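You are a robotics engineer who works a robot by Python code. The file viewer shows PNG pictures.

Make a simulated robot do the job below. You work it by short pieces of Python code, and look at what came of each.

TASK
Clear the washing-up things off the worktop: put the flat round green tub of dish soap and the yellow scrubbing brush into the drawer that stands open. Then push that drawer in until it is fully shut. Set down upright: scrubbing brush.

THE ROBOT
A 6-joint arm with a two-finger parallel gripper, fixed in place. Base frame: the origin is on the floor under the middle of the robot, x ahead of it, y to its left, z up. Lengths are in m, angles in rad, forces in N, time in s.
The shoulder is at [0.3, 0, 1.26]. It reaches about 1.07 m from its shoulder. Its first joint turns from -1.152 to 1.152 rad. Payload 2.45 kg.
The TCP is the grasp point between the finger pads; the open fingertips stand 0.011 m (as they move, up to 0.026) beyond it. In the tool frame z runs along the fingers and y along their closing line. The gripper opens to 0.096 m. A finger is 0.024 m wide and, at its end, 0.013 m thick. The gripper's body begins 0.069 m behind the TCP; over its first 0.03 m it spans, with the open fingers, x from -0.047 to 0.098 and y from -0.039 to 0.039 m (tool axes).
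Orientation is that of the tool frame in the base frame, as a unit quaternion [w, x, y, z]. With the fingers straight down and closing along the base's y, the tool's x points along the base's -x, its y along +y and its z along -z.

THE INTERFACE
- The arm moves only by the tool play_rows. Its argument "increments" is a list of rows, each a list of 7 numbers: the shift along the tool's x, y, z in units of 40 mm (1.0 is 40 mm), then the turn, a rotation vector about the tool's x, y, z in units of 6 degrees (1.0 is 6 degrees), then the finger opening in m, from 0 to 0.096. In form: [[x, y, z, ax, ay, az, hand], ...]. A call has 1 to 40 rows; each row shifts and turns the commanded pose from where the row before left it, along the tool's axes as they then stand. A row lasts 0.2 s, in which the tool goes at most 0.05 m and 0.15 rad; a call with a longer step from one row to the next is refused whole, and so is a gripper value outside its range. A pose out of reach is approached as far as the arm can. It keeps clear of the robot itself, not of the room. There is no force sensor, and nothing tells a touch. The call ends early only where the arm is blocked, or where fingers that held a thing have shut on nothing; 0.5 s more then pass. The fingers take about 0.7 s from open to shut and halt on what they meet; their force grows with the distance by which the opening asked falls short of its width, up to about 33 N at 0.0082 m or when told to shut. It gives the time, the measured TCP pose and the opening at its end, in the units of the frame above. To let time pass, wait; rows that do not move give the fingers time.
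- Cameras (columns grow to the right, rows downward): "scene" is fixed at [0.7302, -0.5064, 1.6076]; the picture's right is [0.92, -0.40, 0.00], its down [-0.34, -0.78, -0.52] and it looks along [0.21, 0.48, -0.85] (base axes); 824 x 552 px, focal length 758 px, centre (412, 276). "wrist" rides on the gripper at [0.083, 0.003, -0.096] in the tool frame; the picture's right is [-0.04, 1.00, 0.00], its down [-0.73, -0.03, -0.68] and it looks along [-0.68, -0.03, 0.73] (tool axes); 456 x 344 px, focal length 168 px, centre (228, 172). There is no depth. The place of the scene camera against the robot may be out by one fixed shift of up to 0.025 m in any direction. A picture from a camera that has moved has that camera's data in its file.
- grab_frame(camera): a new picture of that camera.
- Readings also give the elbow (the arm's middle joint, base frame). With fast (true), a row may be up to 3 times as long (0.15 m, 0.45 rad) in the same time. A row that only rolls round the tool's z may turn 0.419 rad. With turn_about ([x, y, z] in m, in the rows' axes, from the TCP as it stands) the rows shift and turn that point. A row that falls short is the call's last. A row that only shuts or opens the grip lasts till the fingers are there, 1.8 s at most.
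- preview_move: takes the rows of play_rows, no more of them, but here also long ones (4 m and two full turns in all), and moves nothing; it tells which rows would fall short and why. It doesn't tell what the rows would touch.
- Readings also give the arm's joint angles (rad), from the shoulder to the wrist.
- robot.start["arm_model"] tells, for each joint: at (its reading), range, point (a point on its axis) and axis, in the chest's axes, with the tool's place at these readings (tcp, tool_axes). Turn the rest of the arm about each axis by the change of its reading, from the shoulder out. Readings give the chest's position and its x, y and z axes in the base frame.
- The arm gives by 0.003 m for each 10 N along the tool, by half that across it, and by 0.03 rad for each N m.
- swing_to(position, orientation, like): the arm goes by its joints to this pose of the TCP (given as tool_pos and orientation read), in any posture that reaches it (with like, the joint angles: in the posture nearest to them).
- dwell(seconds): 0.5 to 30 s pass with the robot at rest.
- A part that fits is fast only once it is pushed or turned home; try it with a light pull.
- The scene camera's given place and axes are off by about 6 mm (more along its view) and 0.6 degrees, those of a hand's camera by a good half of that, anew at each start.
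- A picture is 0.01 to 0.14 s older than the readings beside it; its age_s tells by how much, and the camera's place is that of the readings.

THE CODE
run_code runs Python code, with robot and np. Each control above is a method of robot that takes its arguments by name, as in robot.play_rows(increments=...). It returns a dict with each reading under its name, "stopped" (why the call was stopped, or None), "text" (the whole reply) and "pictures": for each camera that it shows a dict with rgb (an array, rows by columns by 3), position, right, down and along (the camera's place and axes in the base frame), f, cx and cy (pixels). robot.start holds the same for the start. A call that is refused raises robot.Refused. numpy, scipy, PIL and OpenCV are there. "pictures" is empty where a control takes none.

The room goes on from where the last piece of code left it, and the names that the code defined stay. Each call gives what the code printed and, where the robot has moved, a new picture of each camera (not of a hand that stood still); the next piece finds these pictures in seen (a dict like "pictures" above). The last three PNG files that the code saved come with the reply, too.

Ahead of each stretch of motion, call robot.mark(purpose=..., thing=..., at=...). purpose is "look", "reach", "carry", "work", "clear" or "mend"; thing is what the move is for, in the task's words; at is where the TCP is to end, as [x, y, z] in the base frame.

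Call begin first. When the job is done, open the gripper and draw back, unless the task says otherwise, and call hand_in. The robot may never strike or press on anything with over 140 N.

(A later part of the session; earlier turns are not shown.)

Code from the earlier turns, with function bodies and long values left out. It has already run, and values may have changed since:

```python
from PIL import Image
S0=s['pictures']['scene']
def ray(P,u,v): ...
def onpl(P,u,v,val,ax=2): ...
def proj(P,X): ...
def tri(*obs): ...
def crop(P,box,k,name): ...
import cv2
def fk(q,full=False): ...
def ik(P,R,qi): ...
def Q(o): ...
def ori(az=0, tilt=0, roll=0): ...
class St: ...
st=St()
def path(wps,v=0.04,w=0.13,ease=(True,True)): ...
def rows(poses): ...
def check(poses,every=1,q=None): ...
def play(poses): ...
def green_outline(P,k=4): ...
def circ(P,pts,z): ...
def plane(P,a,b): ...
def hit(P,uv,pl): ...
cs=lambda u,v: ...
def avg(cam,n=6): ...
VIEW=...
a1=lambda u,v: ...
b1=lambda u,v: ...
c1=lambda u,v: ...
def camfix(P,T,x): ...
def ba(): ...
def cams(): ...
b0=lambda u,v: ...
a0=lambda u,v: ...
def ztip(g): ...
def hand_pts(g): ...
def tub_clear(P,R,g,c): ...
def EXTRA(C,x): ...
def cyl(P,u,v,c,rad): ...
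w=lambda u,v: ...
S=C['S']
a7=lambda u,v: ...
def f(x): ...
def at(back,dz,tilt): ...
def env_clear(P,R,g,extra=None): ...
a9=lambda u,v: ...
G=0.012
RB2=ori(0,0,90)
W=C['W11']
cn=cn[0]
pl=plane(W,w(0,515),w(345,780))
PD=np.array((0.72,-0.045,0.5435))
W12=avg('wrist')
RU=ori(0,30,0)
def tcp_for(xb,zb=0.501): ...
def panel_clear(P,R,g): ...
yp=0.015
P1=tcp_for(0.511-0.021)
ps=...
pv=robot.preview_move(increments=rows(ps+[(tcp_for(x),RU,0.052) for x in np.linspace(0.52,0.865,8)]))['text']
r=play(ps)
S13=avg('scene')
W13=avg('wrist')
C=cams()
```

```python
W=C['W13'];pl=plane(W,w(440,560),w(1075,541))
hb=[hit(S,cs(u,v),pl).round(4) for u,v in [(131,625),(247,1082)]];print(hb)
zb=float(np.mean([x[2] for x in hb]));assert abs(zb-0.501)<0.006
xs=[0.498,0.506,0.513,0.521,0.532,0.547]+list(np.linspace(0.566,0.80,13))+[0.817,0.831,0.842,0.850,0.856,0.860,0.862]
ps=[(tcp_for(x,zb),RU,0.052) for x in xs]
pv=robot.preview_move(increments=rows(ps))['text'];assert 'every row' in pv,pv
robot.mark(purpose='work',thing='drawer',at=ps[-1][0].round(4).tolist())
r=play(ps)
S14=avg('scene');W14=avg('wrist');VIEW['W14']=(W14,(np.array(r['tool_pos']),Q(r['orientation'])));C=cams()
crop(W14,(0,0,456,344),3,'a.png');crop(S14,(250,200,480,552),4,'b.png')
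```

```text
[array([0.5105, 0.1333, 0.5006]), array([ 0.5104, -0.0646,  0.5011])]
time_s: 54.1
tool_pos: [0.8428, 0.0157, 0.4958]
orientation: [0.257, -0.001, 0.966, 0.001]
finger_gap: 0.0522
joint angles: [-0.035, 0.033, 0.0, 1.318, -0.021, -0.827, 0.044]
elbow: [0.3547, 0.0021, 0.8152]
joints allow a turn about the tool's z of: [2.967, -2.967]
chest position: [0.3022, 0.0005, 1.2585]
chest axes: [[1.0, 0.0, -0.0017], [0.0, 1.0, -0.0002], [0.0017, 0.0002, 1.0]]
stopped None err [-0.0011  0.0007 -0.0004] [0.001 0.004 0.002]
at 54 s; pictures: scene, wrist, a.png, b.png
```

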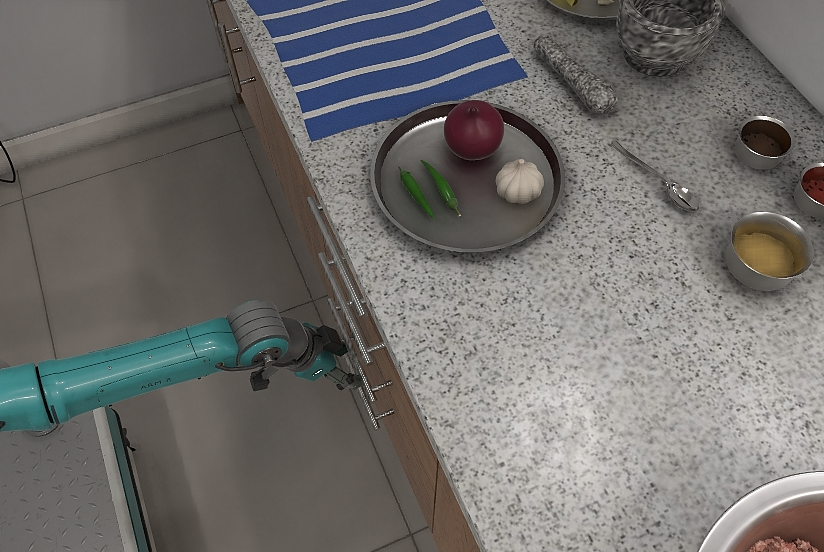

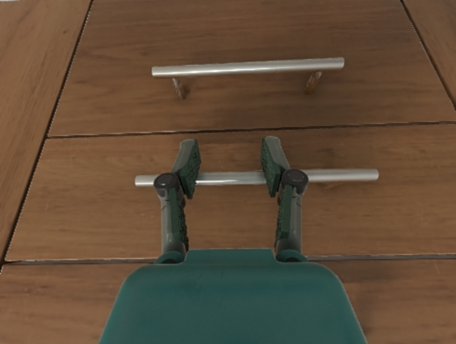

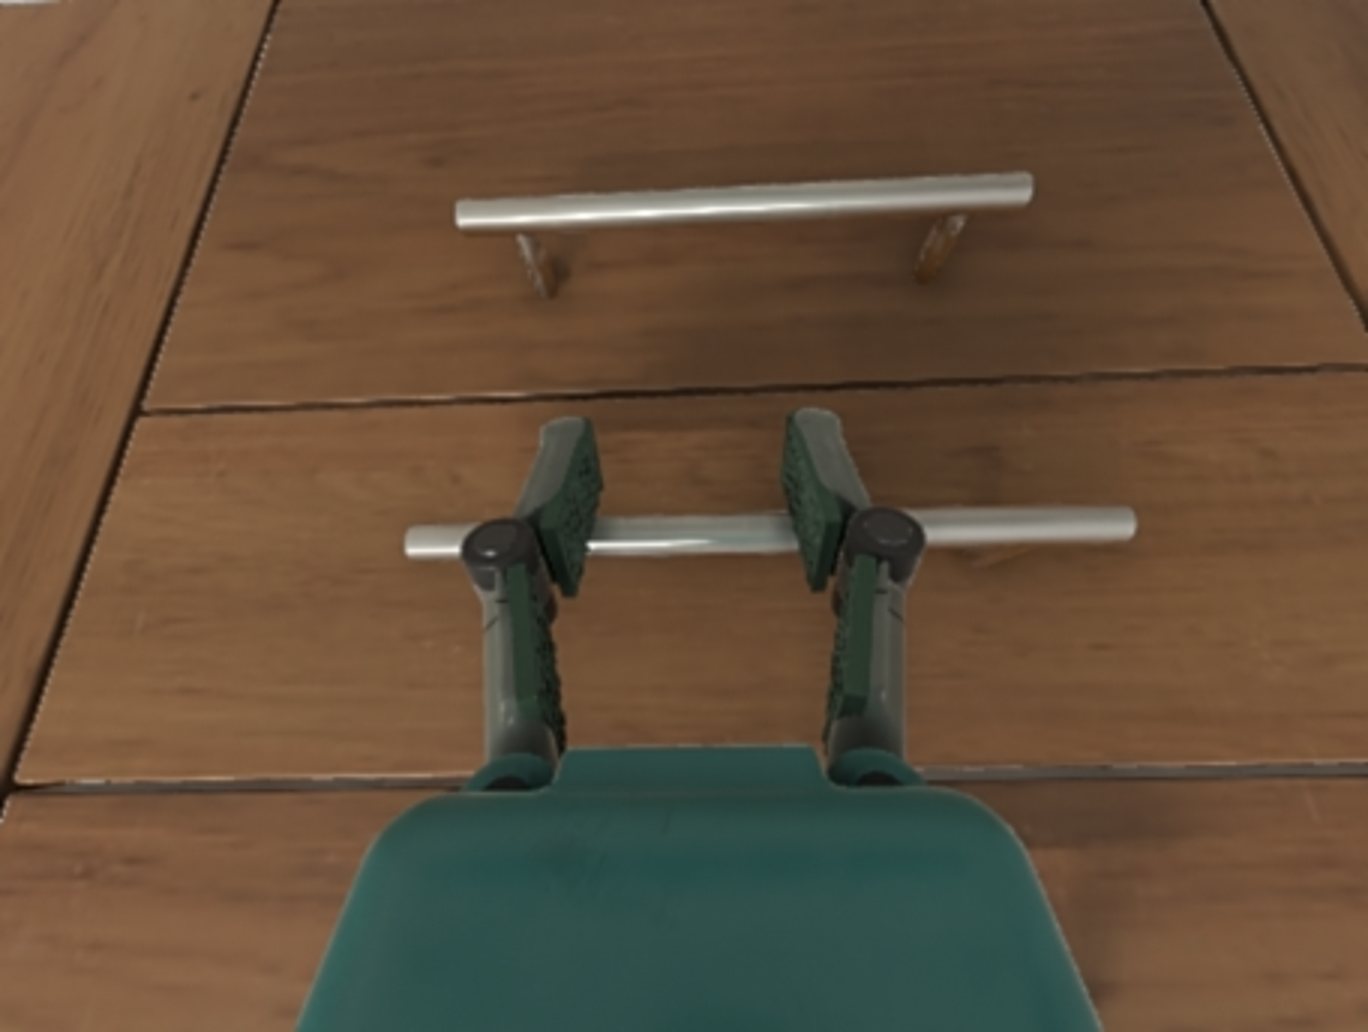

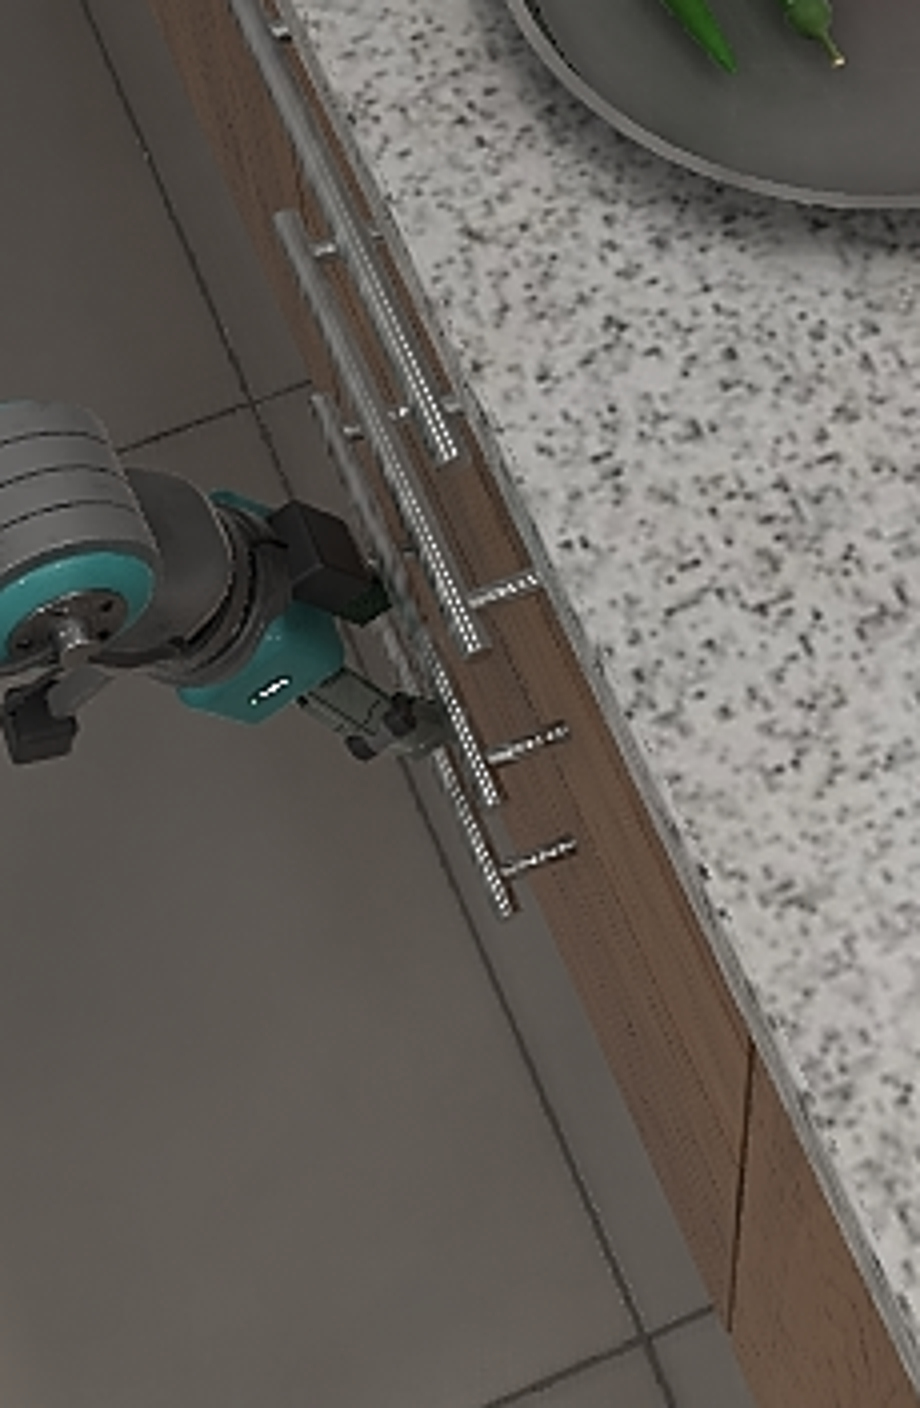

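```python
crop(S14,(345,300,405,440),10,'a.png');crop(S14,(405,440,465,540),12,'b.png')
W=C['W14']
for nm,a,b in [('this',(404,542),(1136,523)),('below',(455,216),(1033,188))]:
    A=onpl(W,*w(*a),0.86,0);B=onpl(W,*w(*b),0.86,0);print(nm,A.round(4),B.round(4),'length if at x=0.86',(B-A)[1].round(4))
print('left edge y',[onpl(W,*w(u,v),0.898,0).round(4) for u,v in [(281,0),(146,408),(141,418),(17,783),(13,795)]])
```

```text
this [ 0.86   -0.0685  0.5001] [0.86   0.1369 0.5007] length if at x=0.86 0.2054
below [ 0.86   -0.0683  0.3783] [0.86   0.1365 0.3786] length if at x=0.86 0.2047
left edge y [array([ 0.898 , -0.2124,  0.1673]), array([ 0.898 , -0.2095,  0.429 ]), array([ 0.898 , -0.2102,  0.4336]), array([ 0.898 , -0.2097,  0.5677]), array([ 0.898 , -0.2097,  0.5713])]
at 54 s; pictures: a.png, b.png
```

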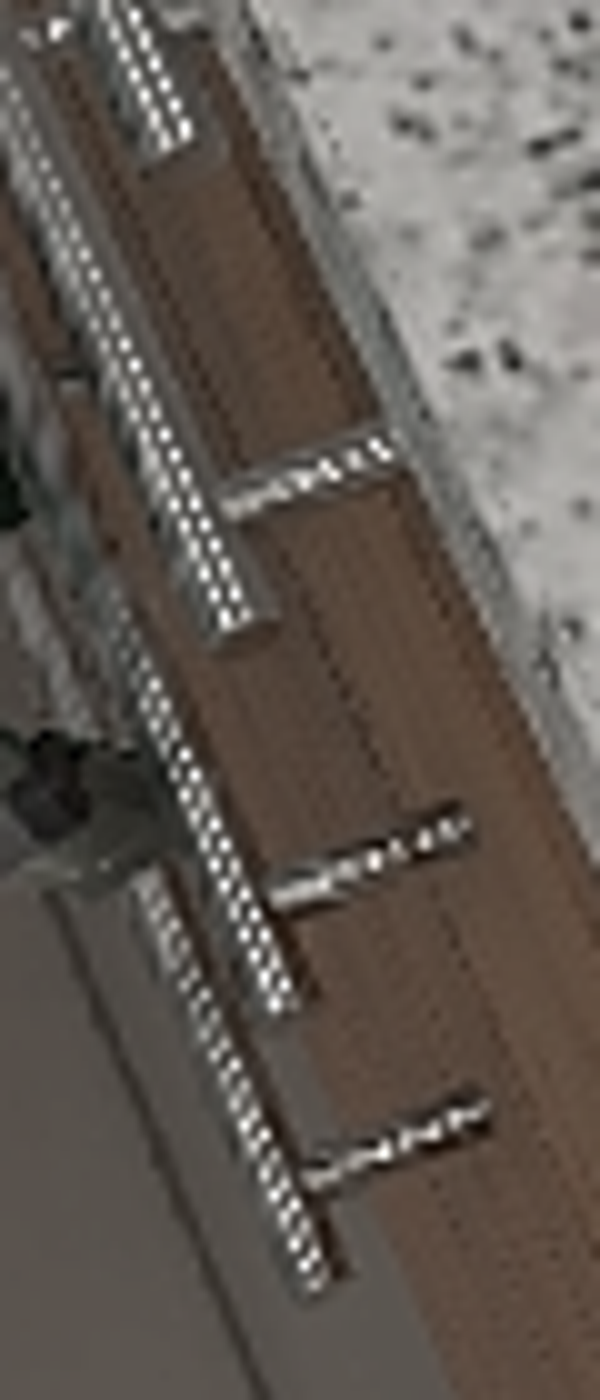

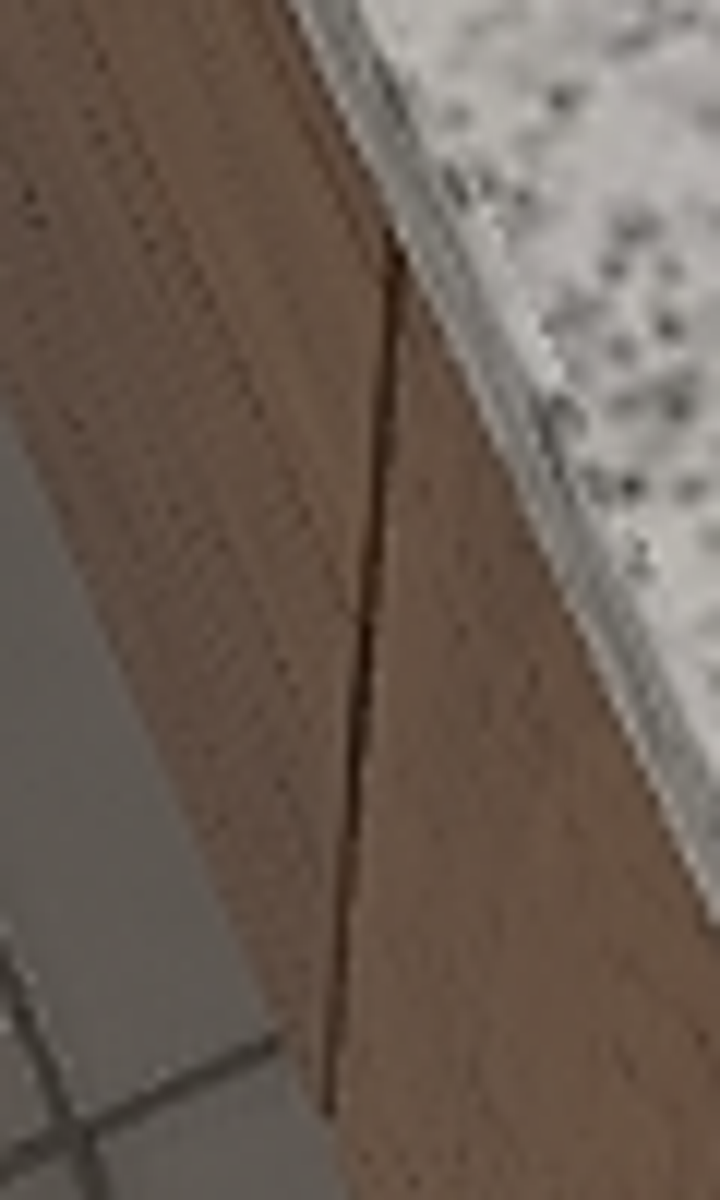

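```python
ps=path([((0.815,yp,0.503),RU,0.052),((0.70,yp,0.57),RU,0.096)],v=0.035)
pv=robot.preview_move(increments=rows(ps))['text'];assert 'every row' in pv,pv
robot.mark(purpose='clear',thing='drawer',at=[0.70,yp,0.57])
r=play(ps)
S15=avg('scene');crop(S15,(300,230,470,540),4,'a.png')
d=np.abs(cv2.GaussianBlur(S15['rgb'].astype(float),(0,0),1)-cv2.GaussianBlur(S0['rgb'].astype(float),(0,0),1)).max(2)
Image.fromarray(np.clip(d*4,0,255).astype(np.uint8)).save('b.png')
```

```text
time_s: 56.0
tool_pos: [0.7015, 0.0157, 0.5712]
orientation: [0.258, 0.001, 0.966, 0.003]
finger_gap: 0.0961
joint angles: [-0.045, -0.325, 0.0, 1.848, -0.019, -1.0, 0.052]
elbow: [0.1985, -0.0054, 0.8248]
joints allow a turn about the tool's z of: [2.967, -2.967]
chest position: [0.302, 0.0005, 1.2586]
chest axes: [[1.0, 0.0, -0.0015], [0.0, 1.0, -0.0001], [0.0015, 0.0001, 1.0]]
stopped None err [0.0015 0.0007 0.0012] [ 0.006  0.002 -0.   ]
at 56 s; pictures: scene, wrist, a.png, b.png
```

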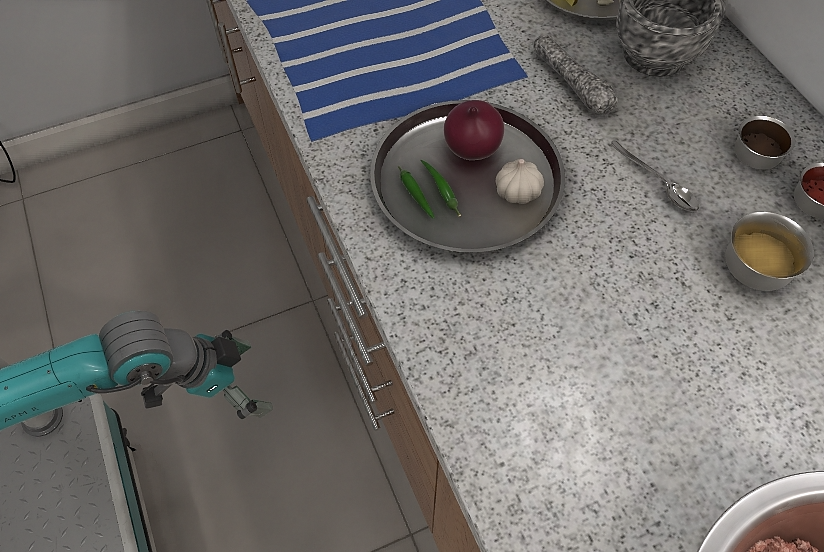

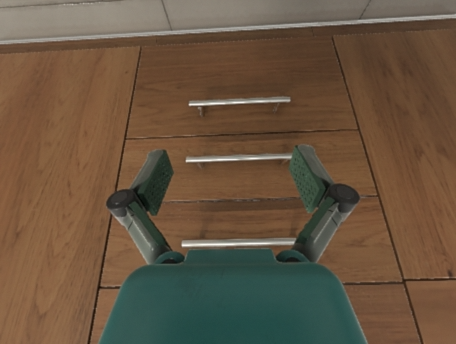

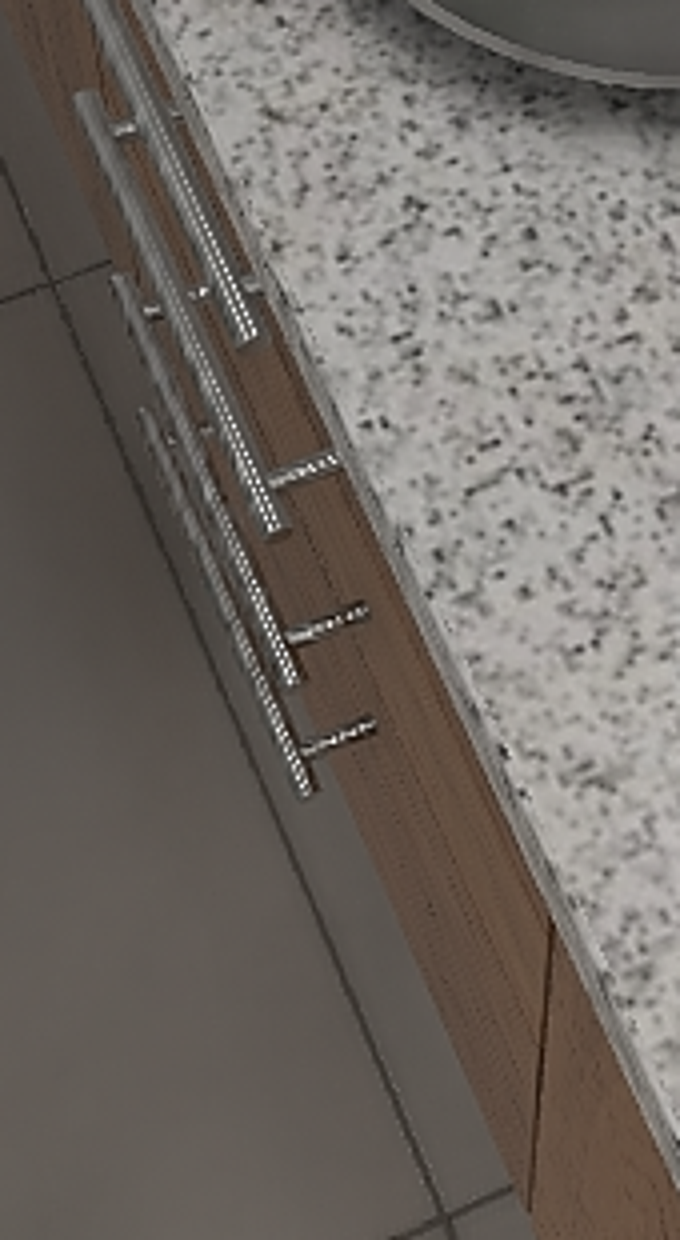

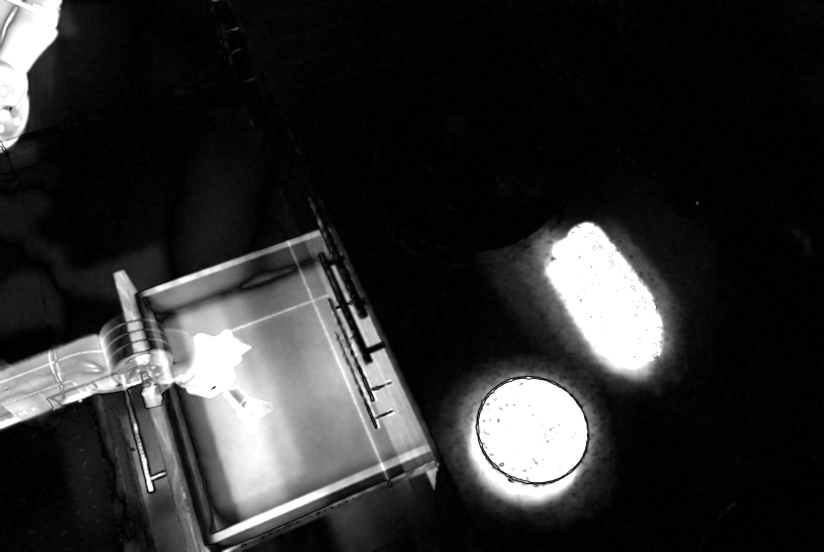

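Request:
hand_in()

```text
Handed in.
```

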